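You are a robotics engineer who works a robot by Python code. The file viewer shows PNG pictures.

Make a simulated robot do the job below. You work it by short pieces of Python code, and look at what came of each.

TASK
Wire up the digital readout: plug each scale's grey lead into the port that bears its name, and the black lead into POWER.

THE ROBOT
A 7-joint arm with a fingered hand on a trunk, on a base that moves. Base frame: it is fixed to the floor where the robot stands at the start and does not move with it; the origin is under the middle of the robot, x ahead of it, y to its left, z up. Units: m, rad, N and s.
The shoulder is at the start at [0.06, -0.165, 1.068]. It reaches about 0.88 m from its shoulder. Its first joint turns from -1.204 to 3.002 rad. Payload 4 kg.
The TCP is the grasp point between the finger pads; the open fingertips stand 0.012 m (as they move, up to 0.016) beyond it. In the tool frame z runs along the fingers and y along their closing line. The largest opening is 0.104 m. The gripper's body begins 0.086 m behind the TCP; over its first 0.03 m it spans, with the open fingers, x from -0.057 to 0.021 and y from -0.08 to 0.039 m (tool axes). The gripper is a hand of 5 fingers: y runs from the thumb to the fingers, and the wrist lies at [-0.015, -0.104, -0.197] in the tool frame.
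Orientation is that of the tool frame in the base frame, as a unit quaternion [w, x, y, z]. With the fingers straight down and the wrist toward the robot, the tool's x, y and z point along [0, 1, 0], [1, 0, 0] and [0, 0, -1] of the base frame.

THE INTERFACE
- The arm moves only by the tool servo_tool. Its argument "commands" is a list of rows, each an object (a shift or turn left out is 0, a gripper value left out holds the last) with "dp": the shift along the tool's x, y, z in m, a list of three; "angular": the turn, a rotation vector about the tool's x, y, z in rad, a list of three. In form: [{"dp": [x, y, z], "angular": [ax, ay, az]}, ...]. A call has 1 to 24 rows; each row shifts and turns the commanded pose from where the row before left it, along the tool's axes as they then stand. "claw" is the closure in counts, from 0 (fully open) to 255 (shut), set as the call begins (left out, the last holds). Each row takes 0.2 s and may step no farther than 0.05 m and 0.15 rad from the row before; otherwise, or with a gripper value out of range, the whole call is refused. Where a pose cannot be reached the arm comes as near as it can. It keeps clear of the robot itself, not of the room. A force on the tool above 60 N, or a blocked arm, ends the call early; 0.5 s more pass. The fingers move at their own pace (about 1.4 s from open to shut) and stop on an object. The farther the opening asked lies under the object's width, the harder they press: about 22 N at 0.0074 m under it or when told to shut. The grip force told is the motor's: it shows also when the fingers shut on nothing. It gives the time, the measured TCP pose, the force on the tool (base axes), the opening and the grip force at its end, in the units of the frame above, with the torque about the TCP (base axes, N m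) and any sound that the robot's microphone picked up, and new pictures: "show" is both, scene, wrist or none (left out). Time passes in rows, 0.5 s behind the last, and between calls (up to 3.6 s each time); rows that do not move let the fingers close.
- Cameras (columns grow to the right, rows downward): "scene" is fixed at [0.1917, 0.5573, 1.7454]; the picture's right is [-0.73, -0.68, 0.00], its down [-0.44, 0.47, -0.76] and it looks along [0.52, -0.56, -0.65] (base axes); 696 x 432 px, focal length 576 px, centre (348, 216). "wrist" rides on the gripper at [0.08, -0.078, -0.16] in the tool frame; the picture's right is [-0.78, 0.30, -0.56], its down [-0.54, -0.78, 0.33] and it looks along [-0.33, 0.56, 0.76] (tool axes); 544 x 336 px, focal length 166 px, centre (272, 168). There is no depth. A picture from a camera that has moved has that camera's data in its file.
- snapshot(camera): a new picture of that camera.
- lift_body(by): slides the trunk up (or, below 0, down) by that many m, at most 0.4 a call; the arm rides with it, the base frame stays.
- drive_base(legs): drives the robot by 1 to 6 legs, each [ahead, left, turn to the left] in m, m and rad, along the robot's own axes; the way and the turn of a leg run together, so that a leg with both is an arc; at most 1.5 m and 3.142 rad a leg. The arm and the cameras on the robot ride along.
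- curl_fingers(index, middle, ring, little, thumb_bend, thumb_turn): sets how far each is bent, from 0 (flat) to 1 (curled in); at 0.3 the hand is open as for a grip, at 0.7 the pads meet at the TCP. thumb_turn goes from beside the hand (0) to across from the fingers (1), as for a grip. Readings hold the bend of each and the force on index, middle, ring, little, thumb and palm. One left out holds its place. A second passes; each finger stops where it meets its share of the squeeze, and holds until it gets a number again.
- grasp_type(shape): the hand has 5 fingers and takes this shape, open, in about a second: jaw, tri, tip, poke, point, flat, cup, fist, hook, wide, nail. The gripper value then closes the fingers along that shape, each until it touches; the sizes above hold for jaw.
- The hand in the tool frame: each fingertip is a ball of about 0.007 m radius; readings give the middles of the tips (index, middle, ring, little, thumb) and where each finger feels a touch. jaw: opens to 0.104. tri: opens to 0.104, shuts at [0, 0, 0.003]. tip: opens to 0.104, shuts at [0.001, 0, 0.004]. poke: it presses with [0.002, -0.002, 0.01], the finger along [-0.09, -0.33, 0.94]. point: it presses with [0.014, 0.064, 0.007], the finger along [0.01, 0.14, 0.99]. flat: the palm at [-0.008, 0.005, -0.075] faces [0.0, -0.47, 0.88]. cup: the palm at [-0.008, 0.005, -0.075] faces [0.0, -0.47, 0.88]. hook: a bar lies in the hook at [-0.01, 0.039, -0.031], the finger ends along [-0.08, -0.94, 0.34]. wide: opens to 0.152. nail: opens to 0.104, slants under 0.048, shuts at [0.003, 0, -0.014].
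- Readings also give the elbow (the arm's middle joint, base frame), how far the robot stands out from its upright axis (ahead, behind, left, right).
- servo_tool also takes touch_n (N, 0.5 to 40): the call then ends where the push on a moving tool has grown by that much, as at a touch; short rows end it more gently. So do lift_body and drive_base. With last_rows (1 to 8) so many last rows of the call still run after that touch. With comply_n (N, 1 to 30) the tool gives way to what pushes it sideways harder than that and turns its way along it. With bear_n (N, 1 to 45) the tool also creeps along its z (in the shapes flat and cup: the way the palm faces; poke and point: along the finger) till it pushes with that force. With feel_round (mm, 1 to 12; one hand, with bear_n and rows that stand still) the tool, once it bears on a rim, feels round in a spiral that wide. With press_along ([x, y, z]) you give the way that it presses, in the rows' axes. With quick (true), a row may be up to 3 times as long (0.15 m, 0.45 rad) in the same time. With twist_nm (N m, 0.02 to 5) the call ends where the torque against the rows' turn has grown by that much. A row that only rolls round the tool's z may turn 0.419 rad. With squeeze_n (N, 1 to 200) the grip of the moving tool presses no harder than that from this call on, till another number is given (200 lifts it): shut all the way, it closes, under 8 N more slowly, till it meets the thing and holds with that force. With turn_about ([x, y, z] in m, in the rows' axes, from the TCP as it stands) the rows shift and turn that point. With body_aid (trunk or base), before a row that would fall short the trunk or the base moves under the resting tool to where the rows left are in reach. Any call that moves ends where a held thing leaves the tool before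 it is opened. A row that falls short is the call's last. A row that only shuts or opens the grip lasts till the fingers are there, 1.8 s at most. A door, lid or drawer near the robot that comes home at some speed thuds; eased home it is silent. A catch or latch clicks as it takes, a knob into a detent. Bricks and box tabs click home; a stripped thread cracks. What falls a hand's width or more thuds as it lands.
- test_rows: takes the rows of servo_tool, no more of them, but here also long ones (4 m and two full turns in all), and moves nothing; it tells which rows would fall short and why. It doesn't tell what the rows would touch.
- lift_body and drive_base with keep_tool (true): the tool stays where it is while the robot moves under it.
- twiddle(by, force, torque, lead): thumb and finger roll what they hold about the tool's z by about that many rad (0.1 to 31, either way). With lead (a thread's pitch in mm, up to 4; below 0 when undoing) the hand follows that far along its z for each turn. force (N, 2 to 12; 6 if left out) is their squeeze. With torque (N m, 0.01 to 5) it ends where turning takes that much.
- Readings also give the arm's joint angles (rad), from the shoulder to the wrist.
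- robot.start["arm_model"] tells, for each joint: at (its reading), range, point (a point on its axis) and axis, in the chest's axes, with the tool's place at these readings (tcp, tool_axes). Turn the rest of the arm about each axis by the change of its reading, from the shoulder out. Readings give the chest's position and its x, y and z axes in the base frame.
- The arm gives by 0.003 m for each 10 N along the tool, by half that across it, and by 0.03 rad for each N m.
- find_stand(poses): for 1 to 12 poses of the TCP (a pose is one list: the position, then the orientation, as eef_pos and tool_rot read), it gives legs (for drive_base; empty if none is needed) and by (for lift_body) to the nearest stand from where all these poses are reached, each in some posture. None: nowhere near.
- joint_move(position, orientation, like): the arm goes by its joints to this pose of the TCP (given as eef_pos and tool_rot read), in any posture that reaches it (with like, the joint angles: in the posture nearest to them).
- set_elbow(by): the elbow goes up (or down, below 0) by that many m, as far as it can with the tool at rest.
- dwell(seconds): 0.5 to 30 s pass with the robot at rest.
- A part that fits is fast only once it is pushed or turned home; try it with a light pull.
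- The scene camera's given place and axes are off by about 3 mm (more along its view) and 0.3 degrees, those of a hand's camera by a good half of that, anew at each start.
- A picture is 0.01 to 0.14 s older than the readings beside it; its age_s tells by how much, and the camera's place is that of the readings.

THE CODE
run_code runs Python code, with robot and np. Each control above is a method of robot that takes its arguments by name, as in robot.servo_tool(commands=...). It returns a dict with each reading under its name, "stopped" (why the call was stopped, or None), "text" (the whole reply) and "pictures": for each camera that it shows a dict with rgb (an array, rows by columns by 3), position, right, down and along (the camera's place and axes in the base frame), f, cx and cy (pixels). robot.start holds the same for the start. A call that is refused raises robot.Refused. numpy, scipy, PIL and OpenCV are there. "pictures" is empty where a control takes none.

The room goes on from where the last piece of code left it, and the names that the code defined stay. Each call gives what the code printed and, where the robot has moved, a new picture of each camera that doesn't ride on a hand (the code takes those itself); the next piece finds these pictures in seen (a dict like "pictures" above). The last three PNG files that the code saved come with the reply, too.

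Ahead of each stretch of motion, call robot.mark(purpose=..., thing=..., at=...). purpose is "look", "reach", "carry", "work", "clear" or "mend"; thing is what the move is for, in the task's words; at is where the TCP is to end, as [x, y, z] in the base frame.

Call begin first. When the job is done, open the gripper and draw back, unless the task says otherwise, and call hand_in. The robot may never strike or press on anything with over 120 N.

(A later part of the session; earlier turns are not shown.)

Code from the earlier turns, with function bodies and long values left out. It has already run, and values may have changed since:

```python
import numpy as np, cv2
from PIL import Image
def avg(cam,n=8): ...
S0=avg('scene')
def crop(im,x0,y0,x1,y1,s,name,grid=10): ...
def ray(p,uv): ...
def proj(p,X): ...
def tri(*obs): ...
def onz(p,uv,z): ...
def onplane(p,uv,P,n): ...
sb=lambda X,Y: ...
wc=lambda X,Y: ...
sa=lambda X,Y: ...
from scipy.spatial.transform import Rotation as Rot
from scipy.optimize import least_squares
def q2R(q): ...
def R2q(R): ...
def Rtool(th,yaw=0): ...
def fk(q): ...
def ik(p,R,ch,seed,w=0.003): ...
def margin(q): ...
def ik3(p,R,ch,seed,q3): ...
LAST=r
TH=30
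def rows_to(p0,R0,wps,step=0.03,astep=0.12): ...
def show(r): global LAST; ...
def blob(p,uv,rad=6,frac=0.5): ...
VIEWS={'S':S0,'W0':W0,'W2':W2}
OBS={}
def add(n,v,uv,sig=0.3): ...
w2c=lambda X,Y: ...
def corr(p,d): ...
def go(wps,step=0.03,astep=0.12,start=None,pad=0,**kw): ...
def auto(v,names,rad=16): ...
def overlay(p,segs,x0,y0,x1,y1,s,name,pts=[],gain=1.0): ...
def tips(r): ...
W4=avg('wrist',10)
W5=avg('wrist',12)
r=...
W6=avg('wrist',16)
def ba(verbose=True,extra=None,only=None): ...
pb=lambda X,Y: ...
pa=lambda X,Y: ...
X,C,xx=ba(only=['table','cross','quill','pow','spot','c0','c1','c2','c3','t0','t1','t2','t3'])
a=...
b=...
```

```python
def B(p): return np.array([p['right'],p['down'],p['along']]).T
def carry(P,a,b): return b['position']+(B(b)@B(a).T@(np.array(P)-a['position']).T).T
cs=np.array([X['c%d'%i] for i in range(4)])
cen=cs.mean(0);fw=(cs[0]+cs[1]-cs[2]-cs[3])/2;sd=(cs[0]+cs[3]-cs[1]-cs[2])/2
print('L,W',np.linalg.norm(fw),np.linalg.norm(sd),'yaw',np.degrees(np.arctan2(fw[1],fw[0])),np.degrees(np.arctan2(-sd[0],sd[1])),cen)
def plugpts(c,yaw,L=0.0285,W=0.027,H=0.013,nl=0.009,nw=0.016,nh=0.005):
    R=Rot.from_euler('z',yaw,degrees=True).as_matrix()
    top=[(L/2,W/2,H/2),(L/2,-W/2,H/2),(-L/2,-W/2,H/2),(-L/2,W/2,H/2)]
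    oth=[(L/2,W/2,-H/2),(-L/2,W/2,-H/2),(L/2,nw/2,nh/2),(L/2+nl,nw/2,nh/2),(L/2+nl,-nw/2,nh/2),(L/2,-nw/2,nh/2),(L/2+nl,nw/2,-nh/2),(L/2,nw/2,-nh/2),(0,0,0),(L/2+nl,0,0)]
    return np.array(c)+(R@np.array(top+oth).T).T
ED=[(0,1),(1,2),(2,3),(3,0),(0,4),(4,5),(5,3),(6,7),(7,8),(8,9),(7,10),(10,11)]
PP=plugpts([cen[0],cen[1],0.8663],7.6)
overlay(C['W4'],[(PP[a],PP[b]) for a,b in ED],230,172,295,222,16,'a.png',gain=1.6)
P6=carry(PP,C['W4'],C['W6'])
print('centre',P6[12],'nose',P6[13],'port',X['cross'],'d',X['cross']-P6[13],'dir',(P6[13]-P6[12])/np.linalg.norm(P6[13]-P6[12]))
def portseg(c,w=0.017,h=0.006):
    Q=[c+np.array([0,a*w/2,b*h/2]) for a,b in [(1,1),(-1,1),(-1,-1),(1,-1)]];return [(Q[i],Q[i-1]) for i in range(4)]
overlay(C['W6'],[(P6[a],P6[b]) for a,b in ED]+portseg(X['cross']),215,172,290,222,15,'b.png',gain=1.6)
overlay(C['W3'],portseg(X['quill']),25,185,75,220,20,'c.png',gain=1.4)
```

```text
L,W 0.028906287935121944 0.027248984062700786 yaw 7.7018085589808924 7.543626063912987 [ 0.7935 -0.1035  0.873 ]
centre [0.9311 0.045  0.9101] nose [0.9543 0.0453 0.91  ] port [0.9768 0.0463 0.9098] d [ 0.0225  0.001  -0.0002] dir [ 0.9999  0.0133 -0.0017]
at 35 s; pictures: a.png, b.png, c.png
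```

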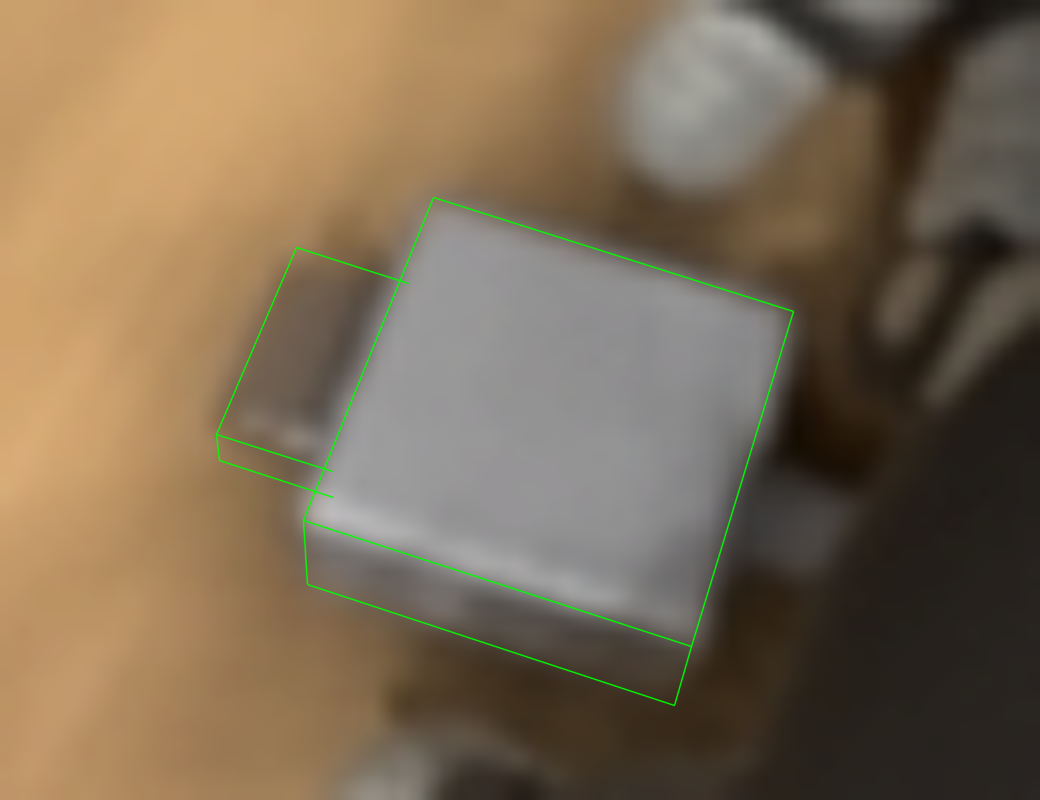

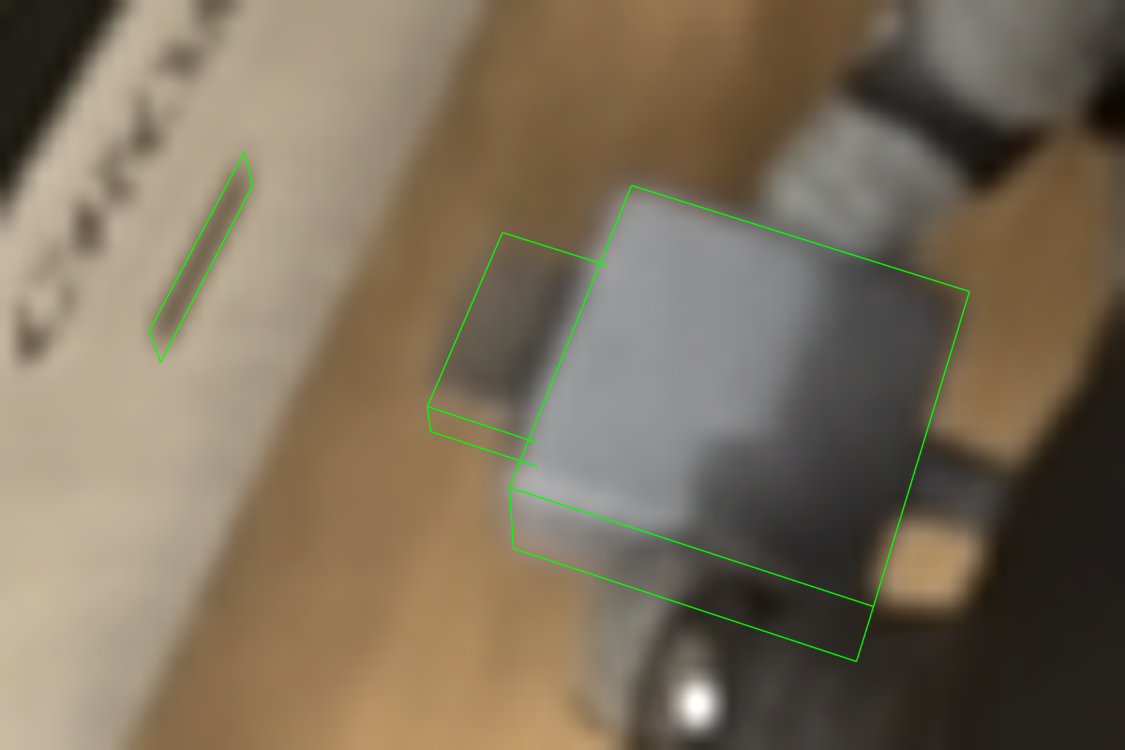

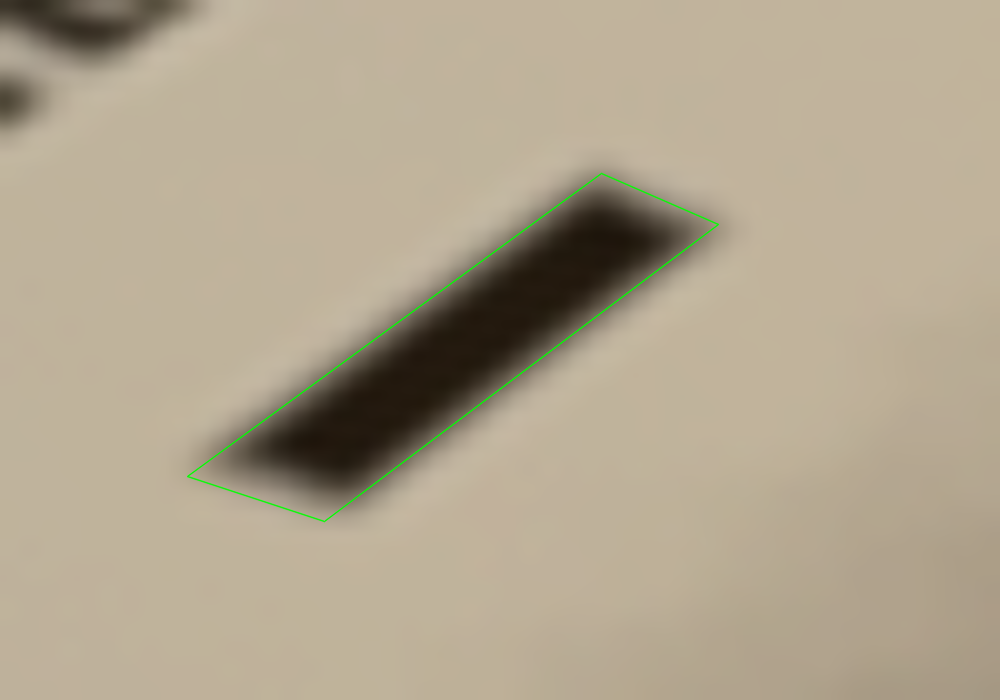

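```python
def rel(ds,turn=None,pad=0,**kw):
    R=q2R(LAST['tool_rot']);rows=[]
    for i,d in enumerate(ds):
        row={'dp':[float(v) for v in R.T@np.array(d,float)]}
        if turn is not None and i==0:
            rv=R.T@np.radians(turn);row['angular']=[float(v) for v in rv];R=R@Rot.from_rotvec(rv).as_matrix()
        rows.append(row)
    r=robot.servo_tool(commands=rows+[{'dp':[0,0,0]}]*pad,**kw);show(r);return r
robot.mark(purpose='work',thing="cross scale's grey lead into port CROSS",at=[0.958,0.047,0.916])
r=rel([(0.009,0.0014,-0.0004),(0.009,0,0)]+[(0.0012,0,0)]*13,turn=(0,0,-0.6),touch_n=4)
W7=avg('wrist',12)
overlay(W7,[],215,165,295,225,13,'a.png',gain=1.7)
```

```text
{'stopped': "stopped in row 11: the force on the tool changed by as much as was asked; the commanded pose now lies on the row's line, as far along as the tool got", 'eef_pos': [0.952, 0.0473, 0.9162], 'force': [-2.4, 0.3, 0.2], 'wrist_torque': [-0.02, 0.04, 0.01], 'gripper_width': 0.0208, 'finger_force': 21.1, 'finger forces': [20.1, 0.0, 0.1, 0.0, 20.2, 0.0], 'joint angles': [0.599, 0.059, -0.552, 1.237, -0.457, -1.627, 2.166]}
  rot dev from nominal (deg, base xyz) [-0.08  0.09 -0.14] tips [0.0004, 0.0177, 0.0037] [-0.0006, -0.0196, 0.0028]
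  > touch: [[0.0006, 0.0142, 0.0044], -, -, -, [0.0006, -0.0134, 0.0035]]
  > joints allow a turn about the tool's z of: [1.745, -6.283]
  > stopped in row 11: the force on the tool changed by as much as was asked; the commanded pose now lies on the row's line, as far along as the tool got
std 2.8128639133761553
at 38 s; pictures: scene, a.png
```

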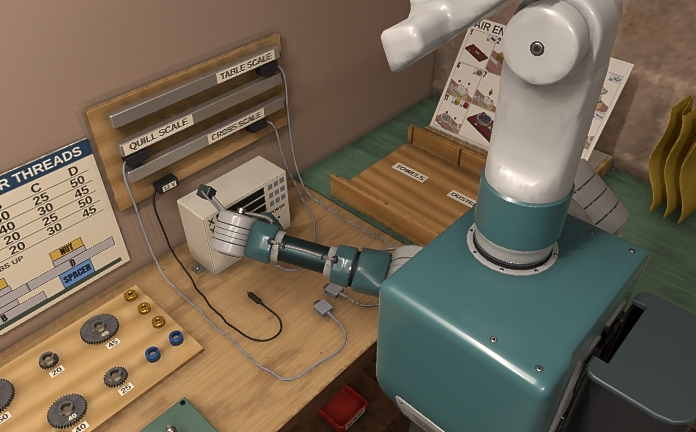

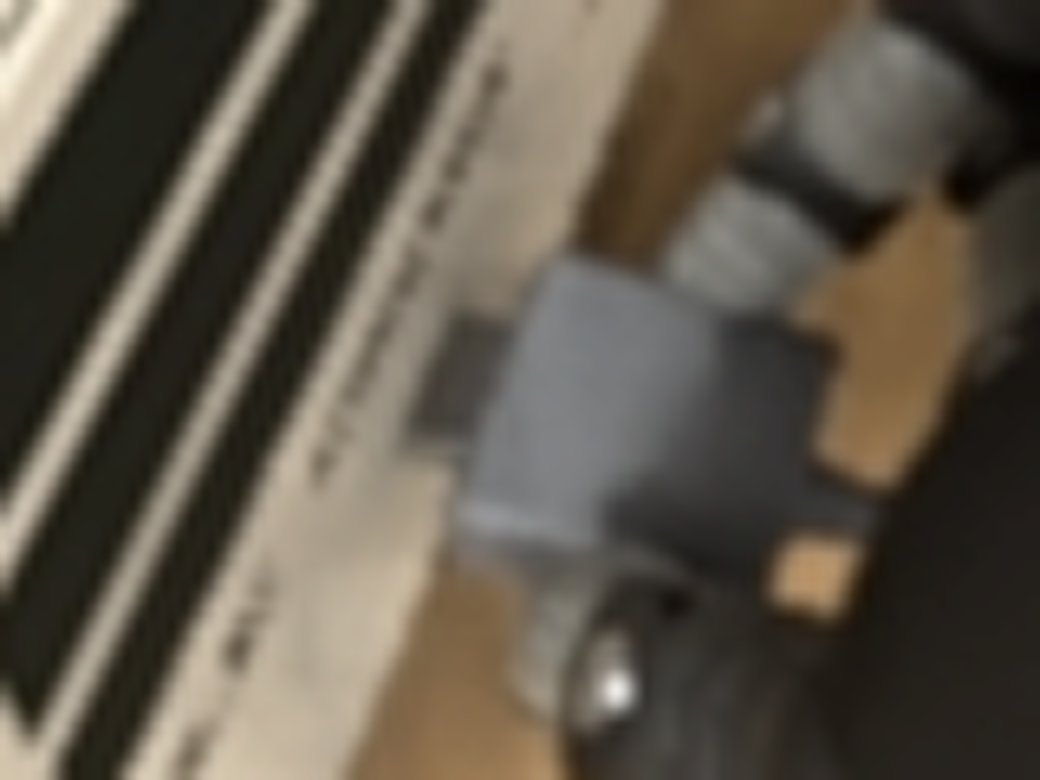

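```python
C7=corr(W7,xx[6:12])
P7=carry(PP,C['W4'],C7)
print(P7[12],P7[13])
overlay(C7,[(P7[a],P7[b]) for a,b in ED[:7]]+portseg(X['cross'],0.016,0.0055)+portseg(X['table'],0.016,0.0055)+portseg(X['quill'],0.016,0.0055),215,150,295,245,12,'a.png',gain=1.7)
overlay(C7,[],235,175,285,215,24,'b.png',gain=2.0)
```

```text
[0.9563 0.0463 0.9094] [0.9795 0.0464 0.9093]
at 38 s; pictures: a.png, b.png
```

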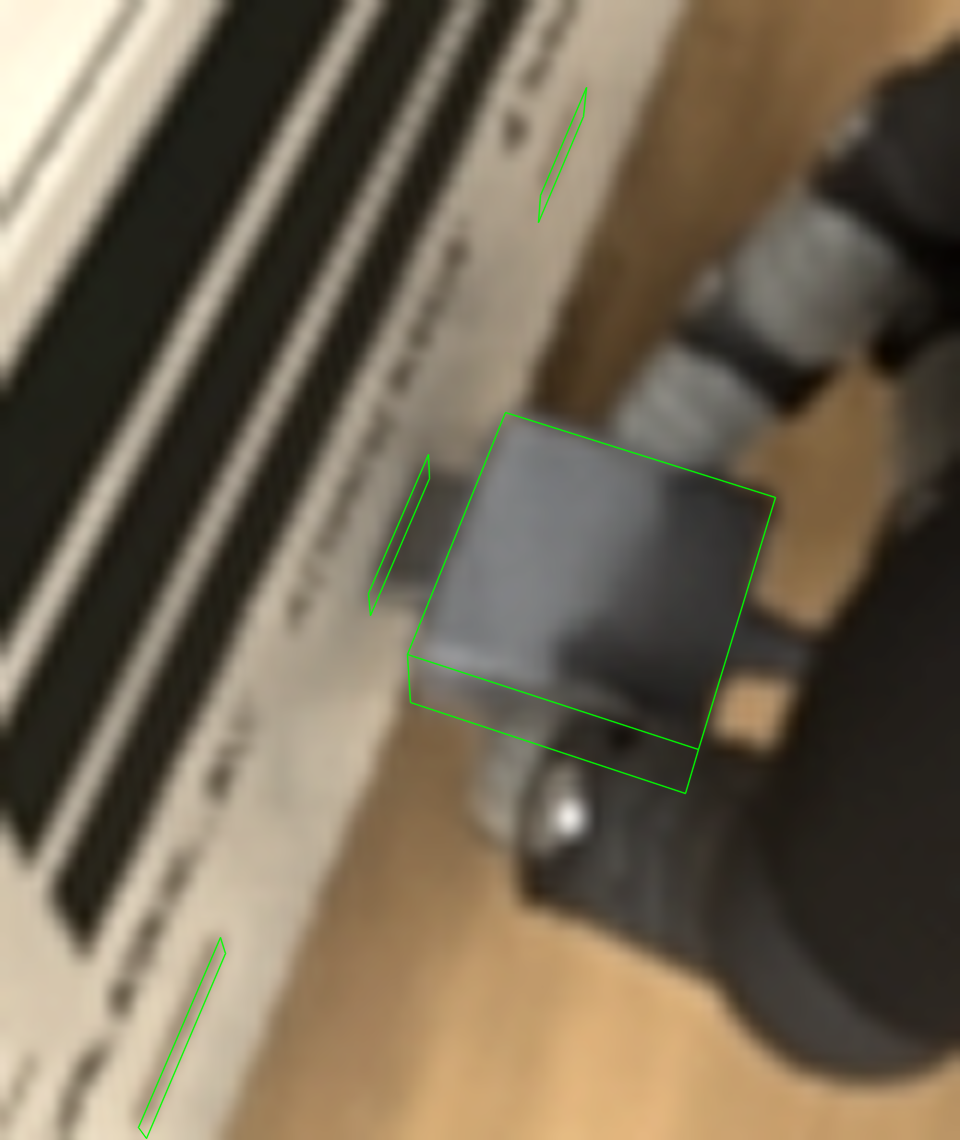

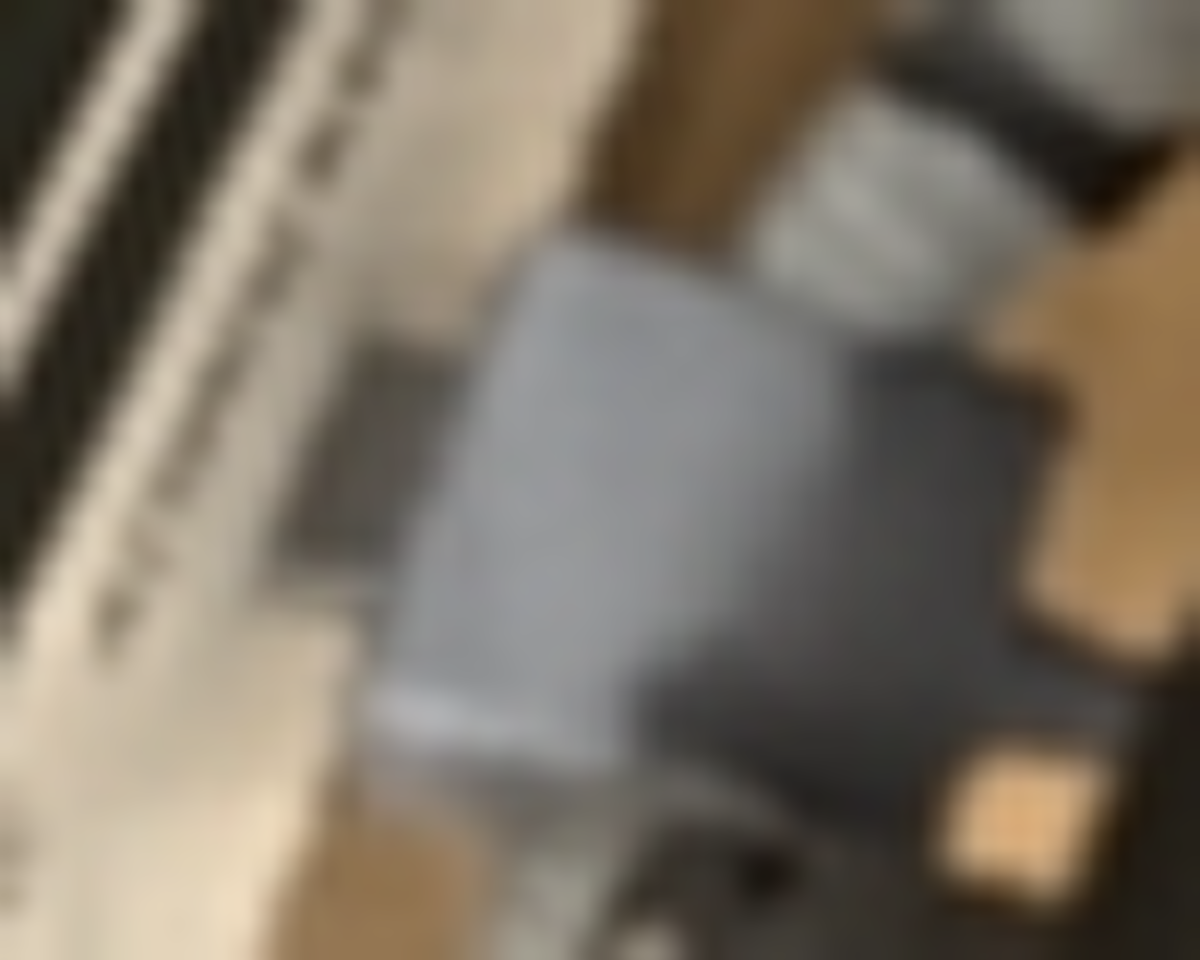

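```python
r=rel([(0.001,0,0)]*12,touch_n=12)
W8=avg('wrist',10)
overlay(W8,[],230,170,290,220,18,'a.png',gain=1.9)
```

```text
{'stopped': None, 'eef_pos': [0.9603, 0.0468, 0.9146], 'force': [-13.9, -1.2, 0.7], 'wrist_torque': [0.01, 0.03, -0.08], 'gripper_width': 0.0208, 'finger_force': 22.2, 'finger forces': [20.8, 0.0, 0.1, 0.0, 20.6, 0.0], 'joint angles': [0.63, 0.044, -0.546, 1.176, -0.454, -1.607, 2.168]}
  rot dev from nominal (deg, base xyz) [ 0.04  0.57 -0.58] tips [0.0004, 0.0177, 0.0037] [-0.0006, -0.0196, 0.0028]
  > touch: [[0.0, 0.0143, 0.004], -, -, -, [-0.0003, -0.0142, 0.0031]]
  > joints allow a turn about the tool's z of: [1.396, -6.283]
  > heard: snap
std 4.04408791362481
at 41 s; pictures: scene, a.png
```

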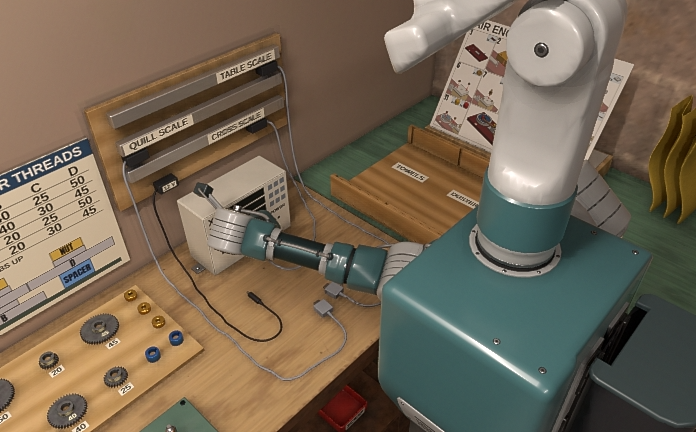

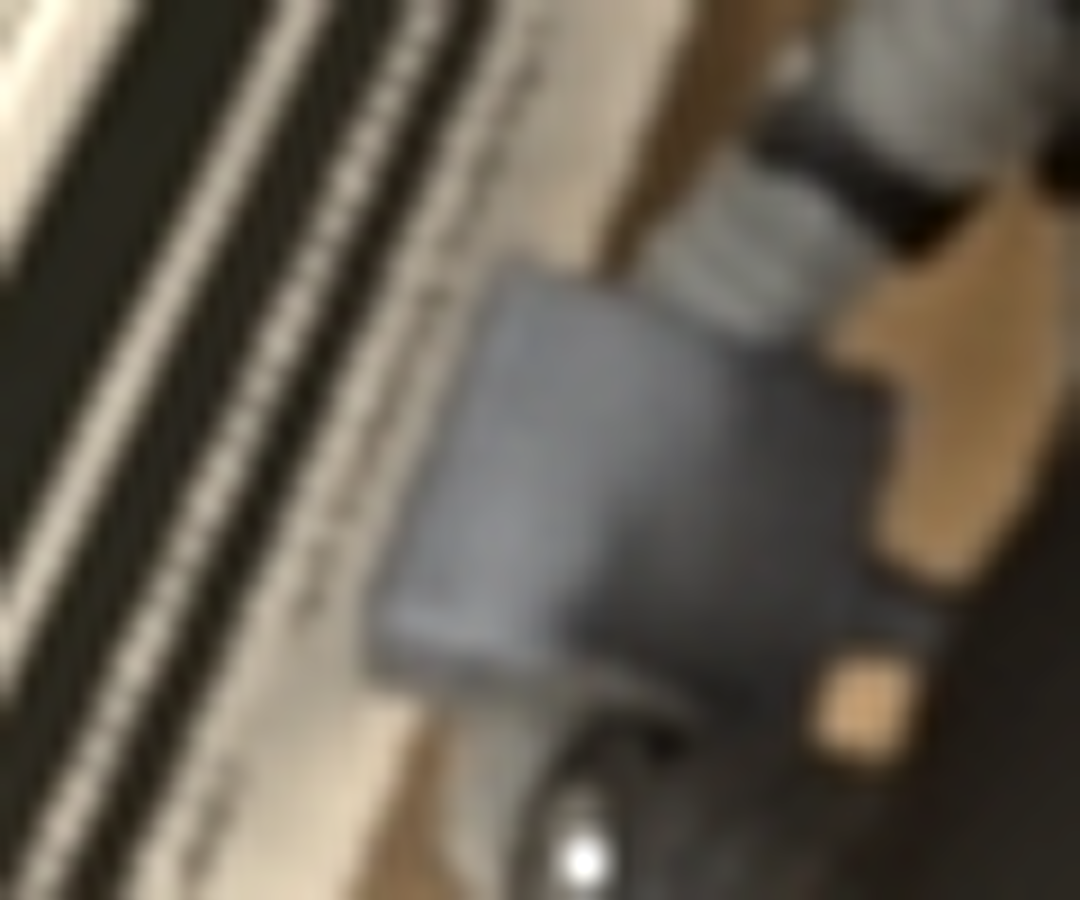

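```python
r=rel([(-0.0016,0,0)]*2+[(-0.0012,0,0)],pad=3)
```

```text
{'stopped': None, 'eef_pos': [0.9586, 0.0476, 0.9156], 'force': [-6.6, -0.1, 1.1], 'wrist_torque': [0.0, 0.08, -0.02], 'gripper_width': 0.0208, 'finger_force': 21.8, 'finger forces': [20.7, 0.0, 0.0, 0.0, 20.1, 0.0], 'joint angles': [0.62, 0.047, -0.546, 1.196, -0.459, -1.611, 2.166]}
  rot dev from nominal (deg, base xyz) [-0.05  0.34 -0.25] tips [-0.0003, 0.0166, 0.0041] [-0.0006, -0.0196, 0.0028]
  > mean force: [-6.74, -0.31, 0.02]
  > touch: [[-0.0007, 0.0142, 0.0037], -, -, -, [-0.0003, -0.0137, 0.0022]]
  > joints allow a turn about the tool's z of: [1.571, -6.283]
at 42 s; pictures: scene
```

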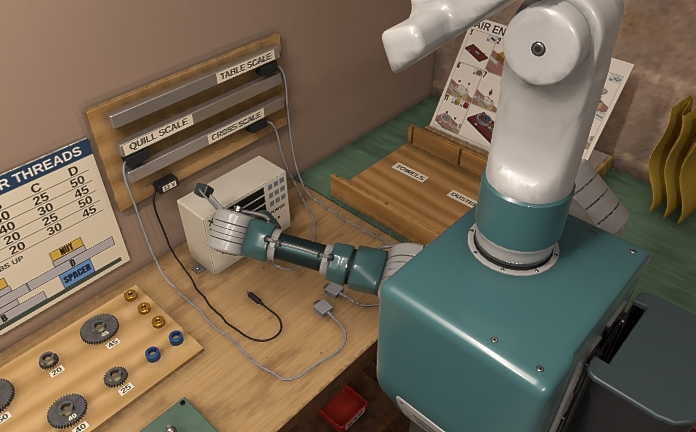

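```python
r=rel([(-0.0015,0,0)]*4,pad=3)
W9=avg('wrist',10)
overlay(W9,[],230,170,290,220,18,'a.png',gain=1.9)
```

```text
{'stopped': None, 'eef_pos': [0.9585, 0.0477, 0.9152], 'force': [3.9, -1.0, -1.9], 'wrist_torque': [-0.01, 0.02, 0.06], 'gripper_width': 0.0205, 'finger_force': 22.5, 'finger forces': [19.5, 0.1, 0.1, 0.0, 19.7, 0.0], 'joint angles': [0.604, 0.054, -0.548, 1.227, -0.463, -1.616, 2.164]}
  rot dev from nominal (deg, base xyz) [ 0.03  0.09 -0.11] tips [-0.0003, 0.0166, 0.0041] [0.0032, -0.0187, 0.003]
  > mean force: [3.37, 0.12, -1.49]
  > touch: [[-0.0002, 0.0127, 0.0044], -, -, -, [0.0024, -0.0146, 0.0033]]
  > joints allow a turn about the tool's z of: [1.571, -6.283]
std 5.059530517083782
at 44 s; pictures: scene, a.png
```

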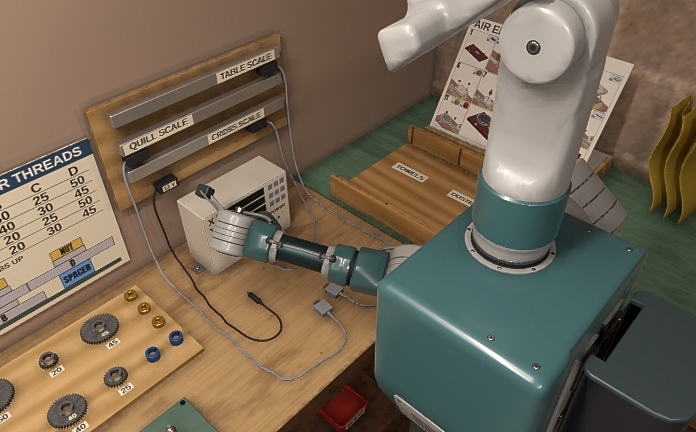

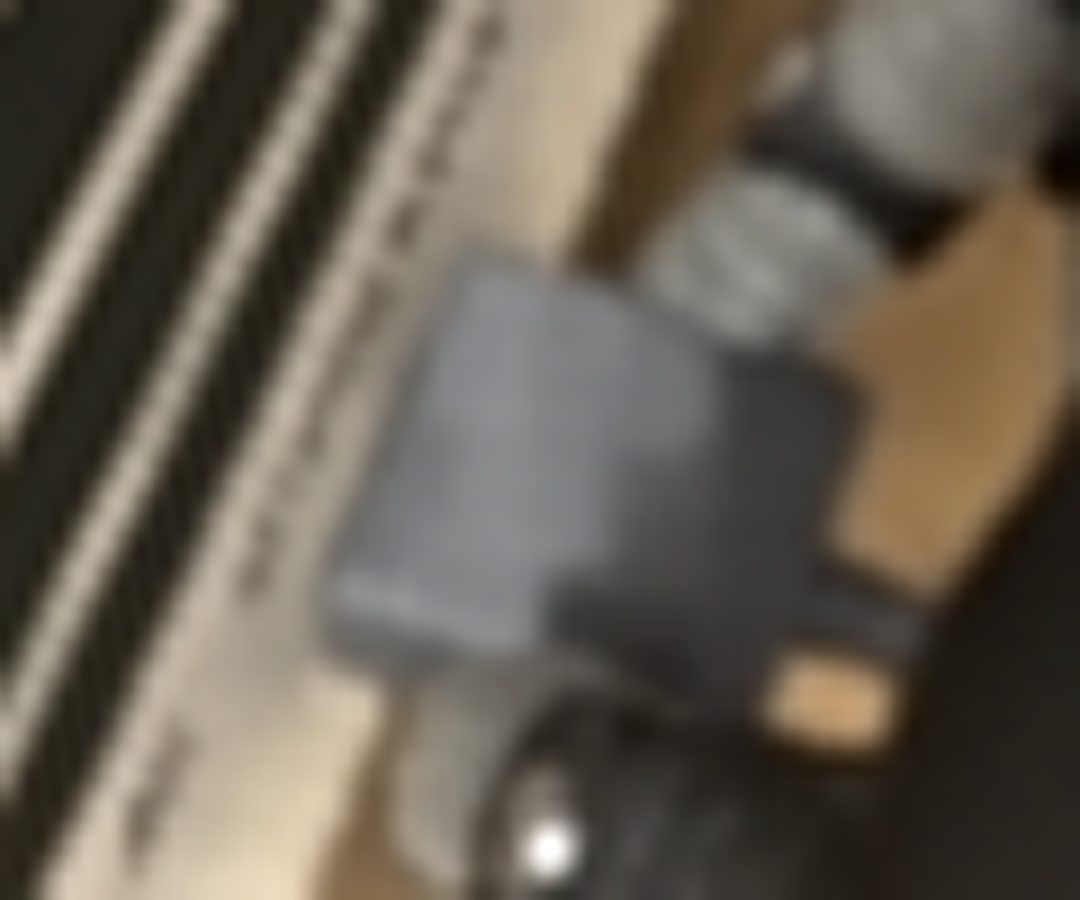

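```python
def rectfit(cs):
    cs=np.array(cs);fw=(cs[0]+cs[1]-cs[2]-cs[3])/2;sd=(cs[0]+cs[3]-cs[1]-cs[2])/2
    return cs.mean(0),np.degrees(np.arctan2(fw[1],fw[0])).round(1),np.degrees(np.arctan2(-sd[0],sd[1])).round(1),np.linalg.norm(fw).round(4),np.linalg.norm(sd).round(4)
qS=[np.array([305+a/20,275+b/20]) for a,b in [(168,622),(370,478),(565,645),(355,790)]]
Q=np.array([onz(C['S'],u,0.8727) for u in qS]);print('quill',rectfit(Q));print(Q)
print('W2 quill right side',onz(C['W2'],np.array([205+335/14,255+900/14]),0.8727),onz(C['W2'],np.array([205+645/14,255+1095/14]),0.8727))
T=np.array([X['t%d'%i] for i in range(4)]);print('table',rectfit(T));print(T)
S1=avg('scene',4)
for uv in [(240+185/24,283+210/24),(240+230/24,283+265/24),(240+465/24,283+445/24)]: print('black',onz(C['S'],uv,0.8655))
crop(W6['rgb'],265,262,335,312,16,'a.png',5)
crop(S1['rgb'],230,190,400,400,5,'b.png',20)
```

```text
quill (array([0.743 , 0.0422, 0.8727]), np.float64(-5.0), np.float64(-3.9), np.float64(0.0292), np.float64(0.0271))
[[0.7582 0.0544 0.8727]
 [0.7568 0.0275 0.8727]
 [0.7273 0.0299 0.8727]
 [0.7296 0.0571 0.8727]]
W2 quill right side [0.757  0.027  0.8727] [0.7271 0.0297 0.8727]
table (array([ 0.7608, -0.0072,  0.8723]), np.float64(6.9), np.float64(7.5), np.float64(0.0292), np.float64(0.027))
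[[ 0.7734  0.0077  0.8723]
 [ 0.7773 -0.0187  0.8726]
 [ 0.7479 -0.0226  0.872 ]
 [ 0.7448  0.0046  0.8722]]
std 0.6097754562010498
black [0.8891 0.1147 0.8655]
black [0.8814 0.1161 0.8655]
black [0.8513 0.1157 0.8655]
at 44 s; pictures: a.png, b.png
```

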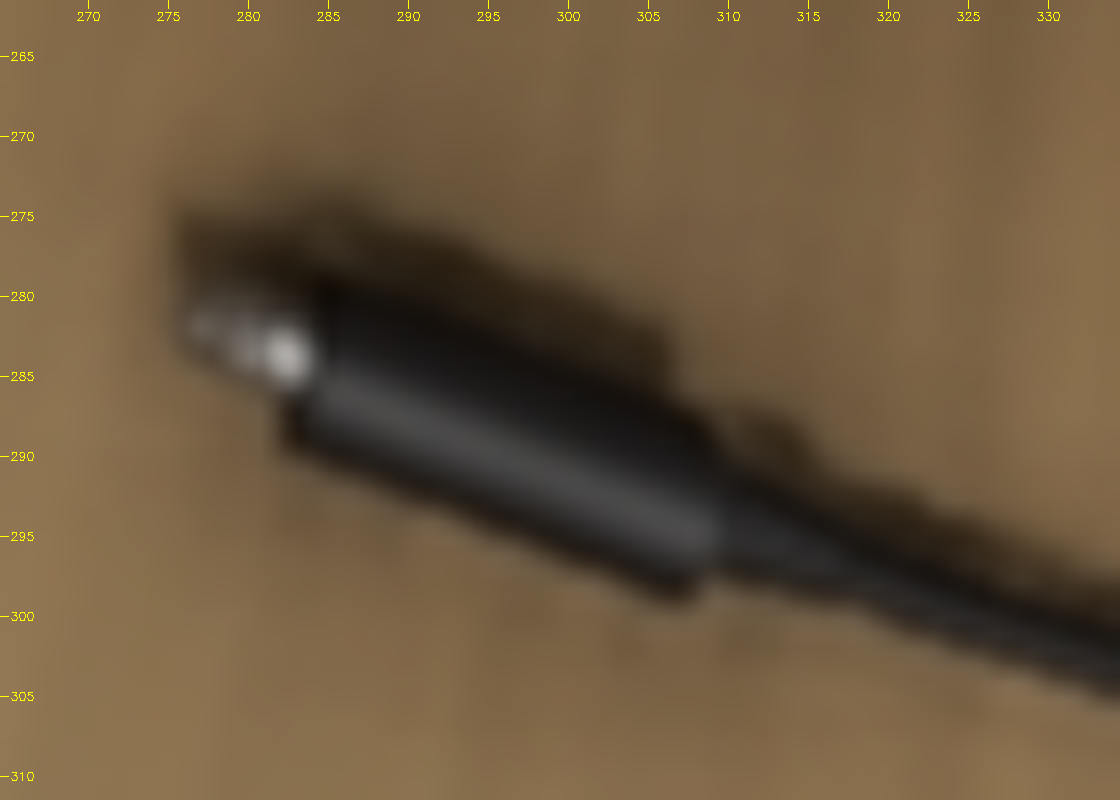

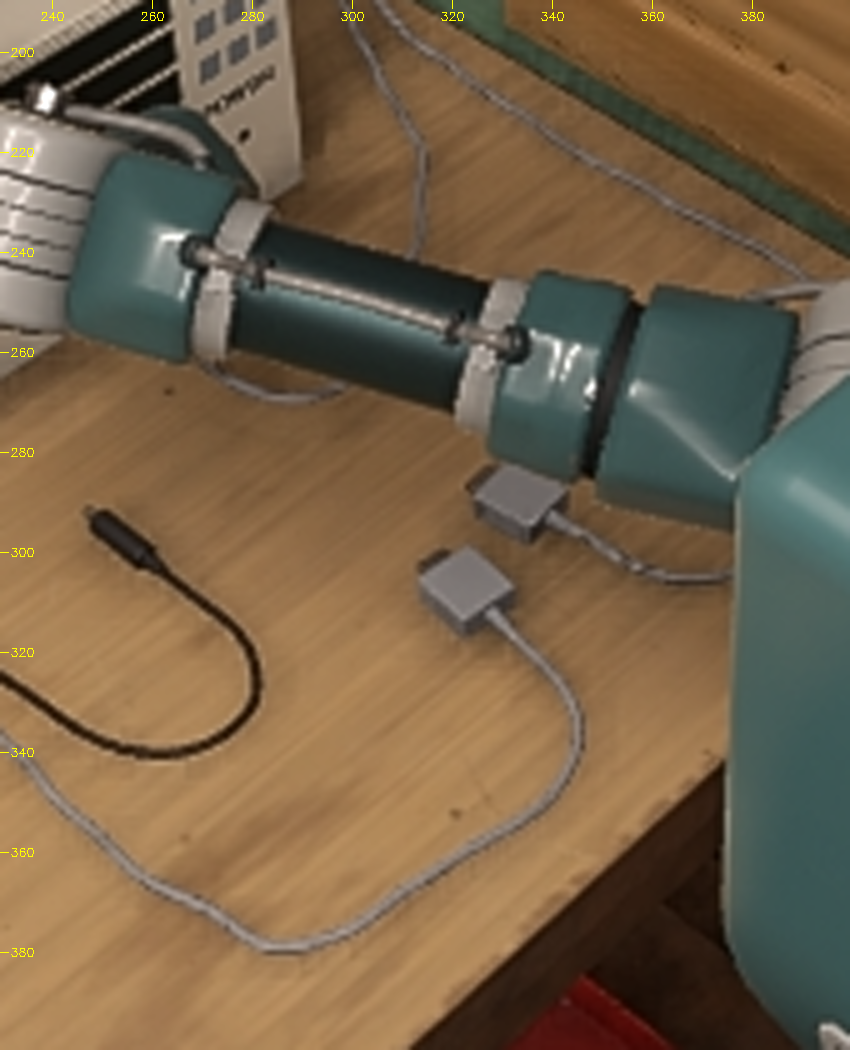

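```python
robot.mark(purpose='clear',thing="cross scale's grey lead",at=[0.935,0.047,0.95])
r=rel([(0.001,0,-0.0004),(0.001,0,-0.0003)],pad=1,claw=166)
assert r['gripper_width']>0.032
robot.mark(purpose='reach',thing="quill scale's grey lead",at=[0.740,0.0425,0.872])
r=go([((0.950,0.047,0.934),Rtool(TH,0),0.010),((0.92,0.046,0.955),Rtool(TH,-1),0.02),((0.78,0.043,0.945),Rtool(TH,-4),0.03),((0.745,0.0425,0.92),Rtool(TH,-5),0.022),((0.7395,0.0425,0.897),Rtool(TH,-5),0.012)])
W10=avg('wrist',16);VIEWS['W10']=W10
crop(W10['rgb'],0,0,544,336,2,'c.png',0)
overlay(corr(W10,xx[6:12]),[(Q[i],Q[i-1]) for i in range(4)],225,160,305,240,13,'a.png',[(t,0.0075) for t in tips(LAST)],1.6)
```

```text
{'stopped': None, 'eef_pos': [0.9568, 0.0472, 0.9145], 'force': [-0.4, 0.3, 0.5], 'wrist_torque': [-0.03, 0.0, 0.04], 'gripper_width': 0.033, 'finger_force': 0.0, 'finger forces': [0.0, 0.0, 0.0, 0.0, 0.0, 0.1], 'joint angles': [0.607, 0.052, -0.546, 1.218, -0.463, -1.616, 2.166]}
  rot dev from nominal (deg, base xyz) [-0.02  0.2  -0.36] tips [-0.0001, 0.0243, 0.0036] [0.0006, -0.0275, 0.003]
  > joints allow a turn about the tool's z of: [1.571, -6.283]
{'stopped': None, 'eef_pos': [0.7396, 0.0419, 0.8975], 'force': [0.3, 0.4, 0.3], 'wrist_torque': [-0.01, 0.01, -0.02], 'gripper_width': 0.0349, 'finger_force': 0.1, 'finger forces': [0.1, 0.0, 0.1, 0.1, 0.1, 0.0], 'joint angles': [0.094, 0.213, -0.658, 1.927, -0.621, -1.929, 2.276]}
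  rot dev from nominal (deg, base xyz) [ 0.03 -0.3  -4.98] tips [-0.0001, 0.0243, 0.0036] [0.0006, -0.0275, 0.003]
  > joints allow a turn about the tool's z of: [0.698, -3.491]
std 4.553443887621324
at 48 s; pictures: scene, c.png, a.png
```

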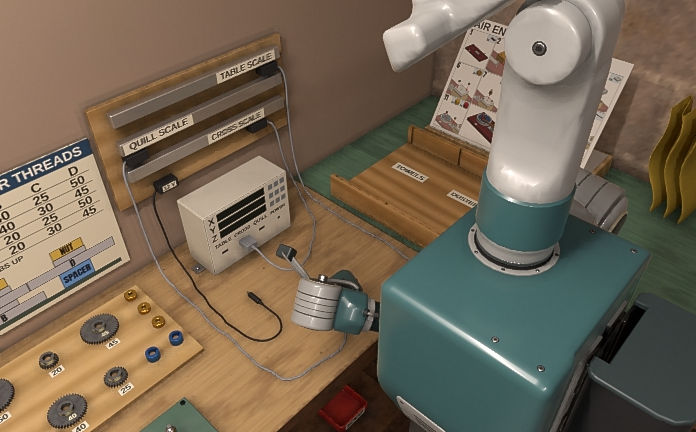

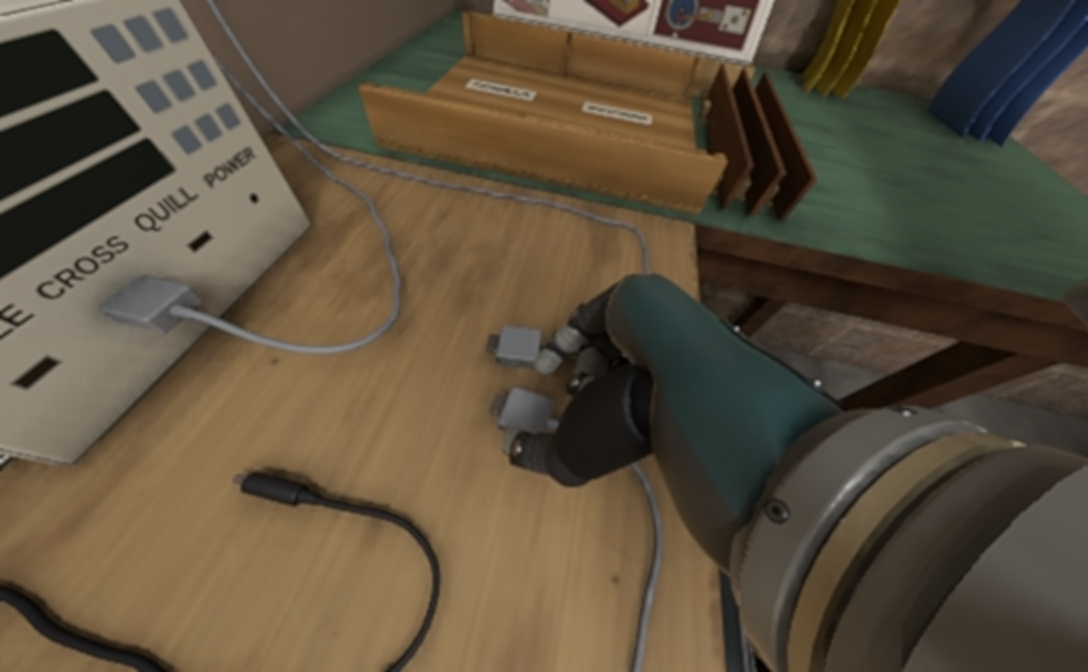

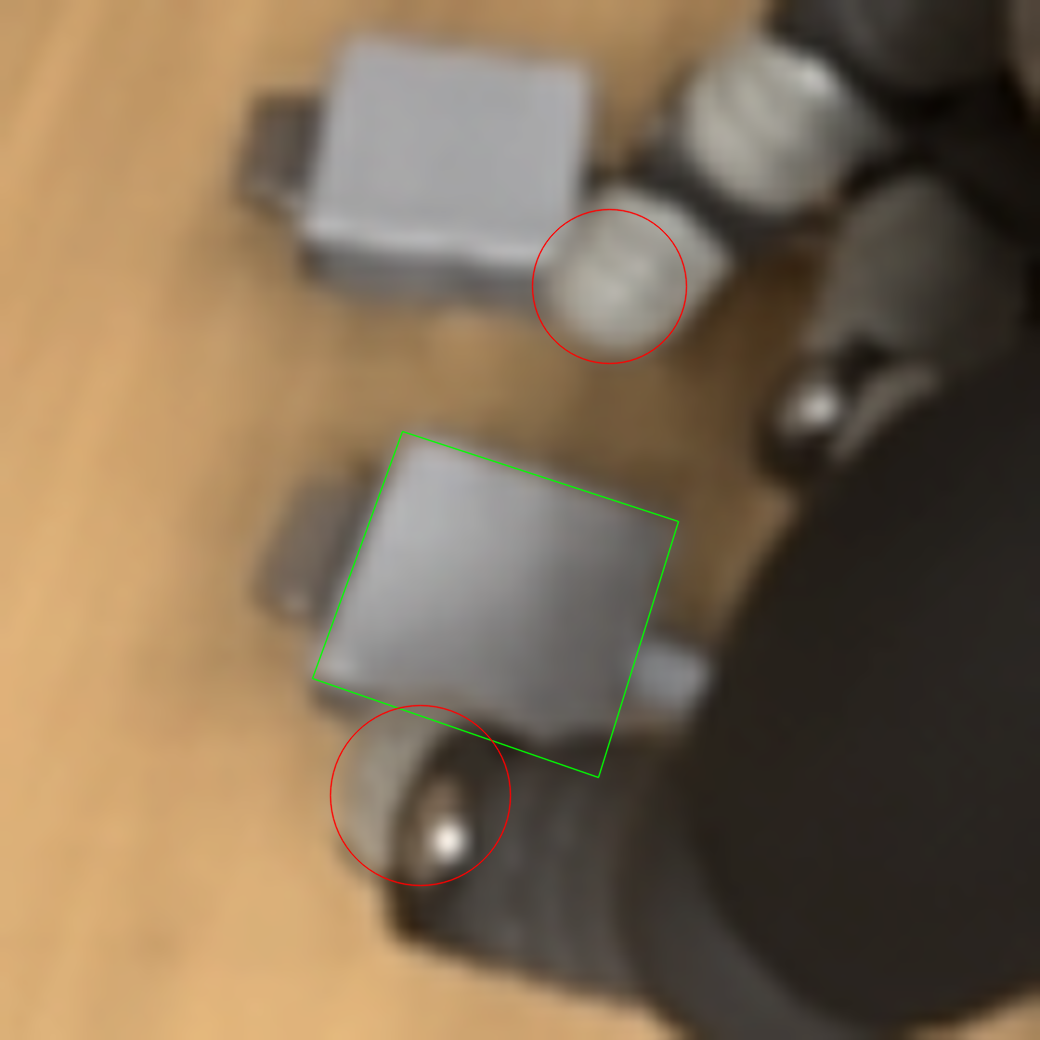

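```python
auto('W10',['table','quill','pow','k3','k4','k6','k7','k8','spot'],18)
pa=lambda X,Y:np.array([225+X/13,160+Y/13])
for i,c in enumerate([(300,238),(345,32),(592,62)]): add('t%d'%i,'W10',pa(*c),0.5)
for i in range(4): add('q%d'%i,'S',qS[i],0.5)
add('q0','W10',pa(310,680),0.5);add('q1','W10',pa(402,422),0.5);add('q2','W10',pa(680,508),0.6)
add('q1','W2',np.array([205+335/14,255+900/14]),0.5);add('q2','W2',np.array([205+645/14,255+1095/14]),0.5)
X,C,xx=ba(only=['table','quill','pow','spot','q0','q1','q2'])
CT=corr(W10,xx[6:12]);print('view shift',C['W10']['position']-CT['position'])
# where the plug is in the frame of W4 vs now
tcp_true=carry(LAST['eef_pos'],CT,C['W10']);print('tcp by view',tcp_true)
print('tcp at first grasp by view',carry([0.7898,-0.1029,0.8723],corr(W4,xx[6:12]),C['W4']))
r=rel([(0,-0.0012,-0.008),(0,0,-0.007),(0,0,-0.005)]+[(0,0,-0.0012)]*6,touch_n=2.5)
W11=avg('wrist',10);VIEWS['W11']=W11
overlay(W11,[],225,160,305,240,13,'a.png',gain=1.6)
```

```text
table [-1.13  0.04]; quill [-0.57 -0.2 ]; pow [-0.42 -0.23]; k3 [-0.49 -0.84]; k4 [-0.4  -0.56]; k6 [-0.45 -0.46]; k7 [-0.42 -0.33]; k8 [-0.32 -0.43]; spot [-0.42 -0.07]; 
scene [-0.001  -0.0003  0.0005 -0.001  -0.0032  0.0019] wrist [ 0.0006  0.0004  0.0001  0.001   0.0013 -0.0009] cost 13.010479274646602
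table [0.9767 0.0965 0.91  ] {'S': [-0.0, -0.0], 'W0': [-0.0, -0.1], 'W6': [-0.0, 0.1], 'W10': [0.0, -0.1]}
quill [ 0.9767 -0.0035  0.91  ] {'S': [-0.1, 0.0], 'W0': [0.0, -0.0], 'W2': [0.0, 0.0], 'W3': [0.0, -0.0], 'W4': [-0.0, -0.0], 'W6': [-0.0, 0.0], 'W10': [0.1, -0.0]}
pow [ 0.9768 -0.0536  0.91  ] {'S': [-0.1, 0.1], 'W0': [0.2, 0.0], 'W2': [0.1, 0.0], 'W3': [-0.0, 0.0], 'W4': [-0.0, -0.0], 'W6': [0.1, -0.2], 'W10': [0.0, -0.0]}
spot [0.9209 0.045  0.8598] {'S': [-0.0, -0.0], 'W2': [0.0, -0.0], 'W3': [-0.1, 0.0], 'W4': [0.1, -0.0], 'W10': [0.0, -0.0]}
q0 [0.7582 0.0549 0.8731] {'S': [-0.1, 0.1], 'W10': [0.1, -0.1]}
q1 [0.757  0.0271 0.873 ] {'S': [0.1, -0.2], 'W10': [-0.1, 0.2], 'W2': [0.0, -0.0]}
q2 [0.7272 0.0297 0.8737] {'S': [0.1, -0.3], 'W10': [0.0, 0.4], 'W2': [-0.0, -0.1]}
view shift [ 0.0001  0.     -0.0003]
tcp by view [0.7396 0.0418 0.8972]
tcp at first grasp by view [ 0.7896 -0.1029  0.8717]
{'stopped': "stopped in row 9: the force on the tool changed by as much as was asked; the commanded pose now lies on the row's line, as far along as the tool got", 'eef_pos': [0.7388, 0.0425, 0.8724], 'force': [-0.3, 0.4, 1.4], 'wrist_torque': [-0.02, -0.03, 0.0], 'gripper_width': 0.0367, 'finger_force': 0.0, 'finger forces': [1.2, 0.0, 0.1, 0.0, 0.2, 0.0], 'joint angles': [0.072, 0.208, -0.653, 1.864, -0.623, -1.862, 2.316]}
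  rot dev from nominal (deg, base xyz) [ 0.03 -0.3  -4.98] tips [-0.0001, 0.0243, 0.0036] [-0.0002, -0.0266, 0.003]
  > touch: [[-0.0047, 0.0266, 0.0112], -, -, -, -]
  > joints allow a turn about the tool's z of: [1.047, -3.491]
  > stopped in row 9: the force on the tool changed by as much as was asked; the commanded pose now lies on the row's line, as far along as the tool got
std 3.533928971110394
at 50 s; pictures: scene, a.png
```

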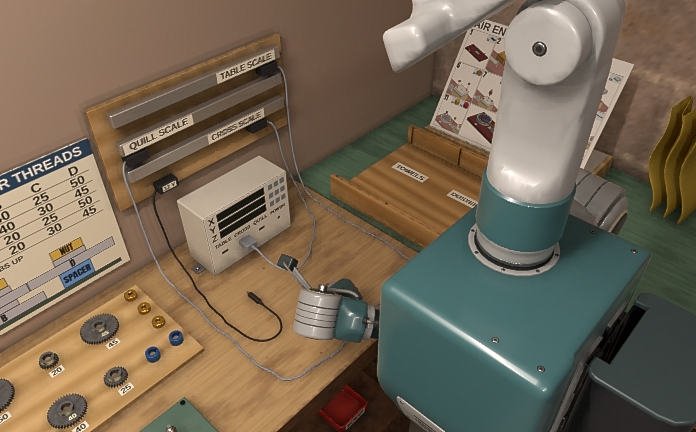

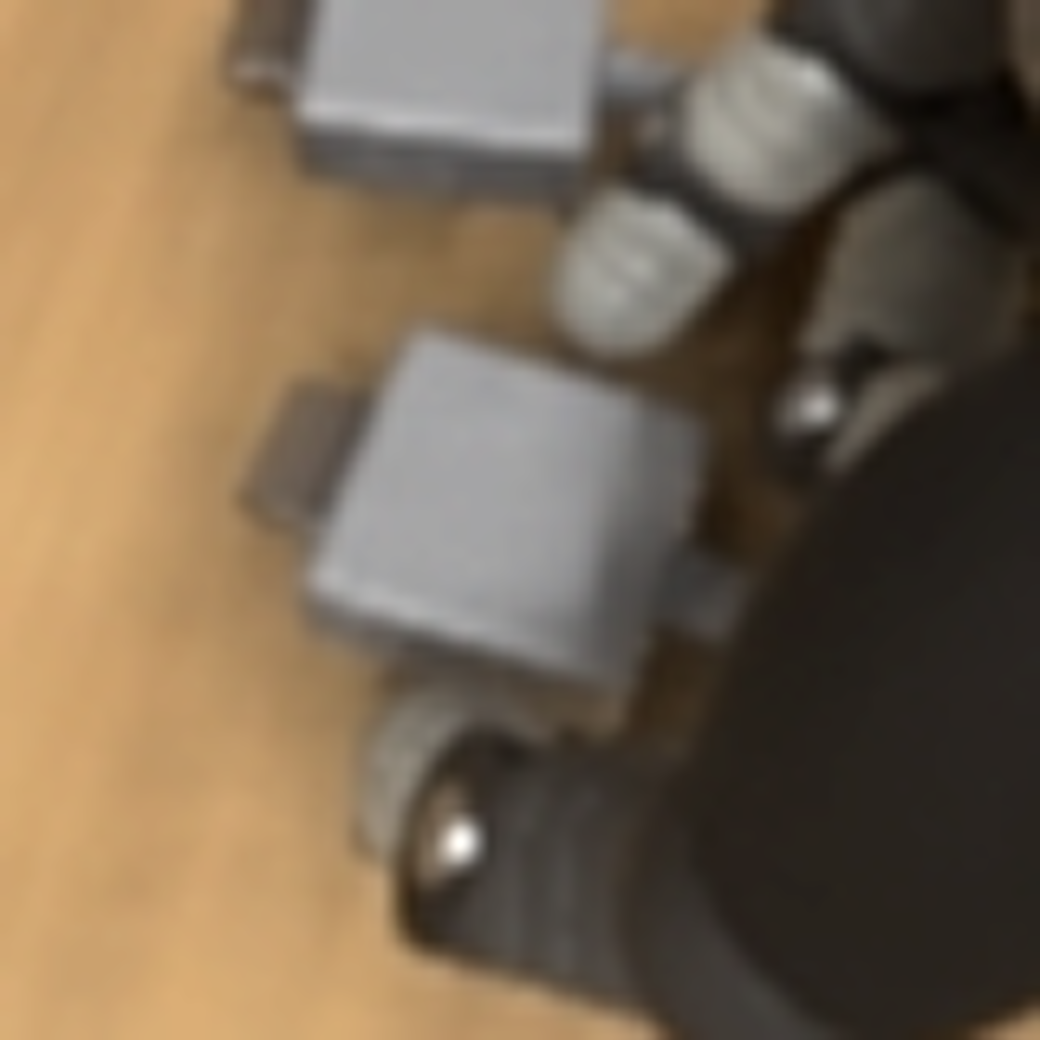

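```python
r=robot.servo_tool(commands=[{'dp':[0,0,0]}]*3,claw=255);show(r)
W12=avg('wrist',10);VIEWS['W12']=W12
def pair(a,b,name,g=1.7,box=(235,175,290,220),s=12):
    x0,y0,x1,y1=box
    f=lambda w:cv2.resize(np.clip(w['rgb'][y0:y1,x0:x1]*g,0,255).astype(np.uint8),None,fx=s,fy=s,interpolation=cv2.INTER_CUBIC)
    Image.fromarray(np.vstack([f(a),f(b)])).save(name)
pair(W5,W12,'a.png')
```

```text
{'stopped': None, 'eef_pos': [0.739, 0.0423, 0.8725], 'force': [-0.2, -0.8, 1.1], 'wrist_torque': [-0.04, 0.02, 0.03], 'gripper_width': 0.0212, 'finger_force': 9.9, 'finger forces': [17.4, 0.1, 0.0, 0.0, 16.6, 0.0], 'joint angles': [0.072, 0.208, -0.653, 1.864, -0.623, -1.864, 2.316]}
  rot dev from nominal (deg, base xyz) [-0.08 -0.16 -5.  ] tips [-0.0005, 0.0166, 0.0037] [0.0, -0.0199, 0.002]
  > mean force: [-0.32, 0.04, 1.89]
  > touch: [[-0.0008, 0.013, 0.0039], -, -, -, [-0.0001, -0.0158, 0.0029]]
  > joints allow a turn about the tool's z of: [1.047, -3.491]
std 3.6129250687977876
at 52 s; pictures: scene, a.png
```

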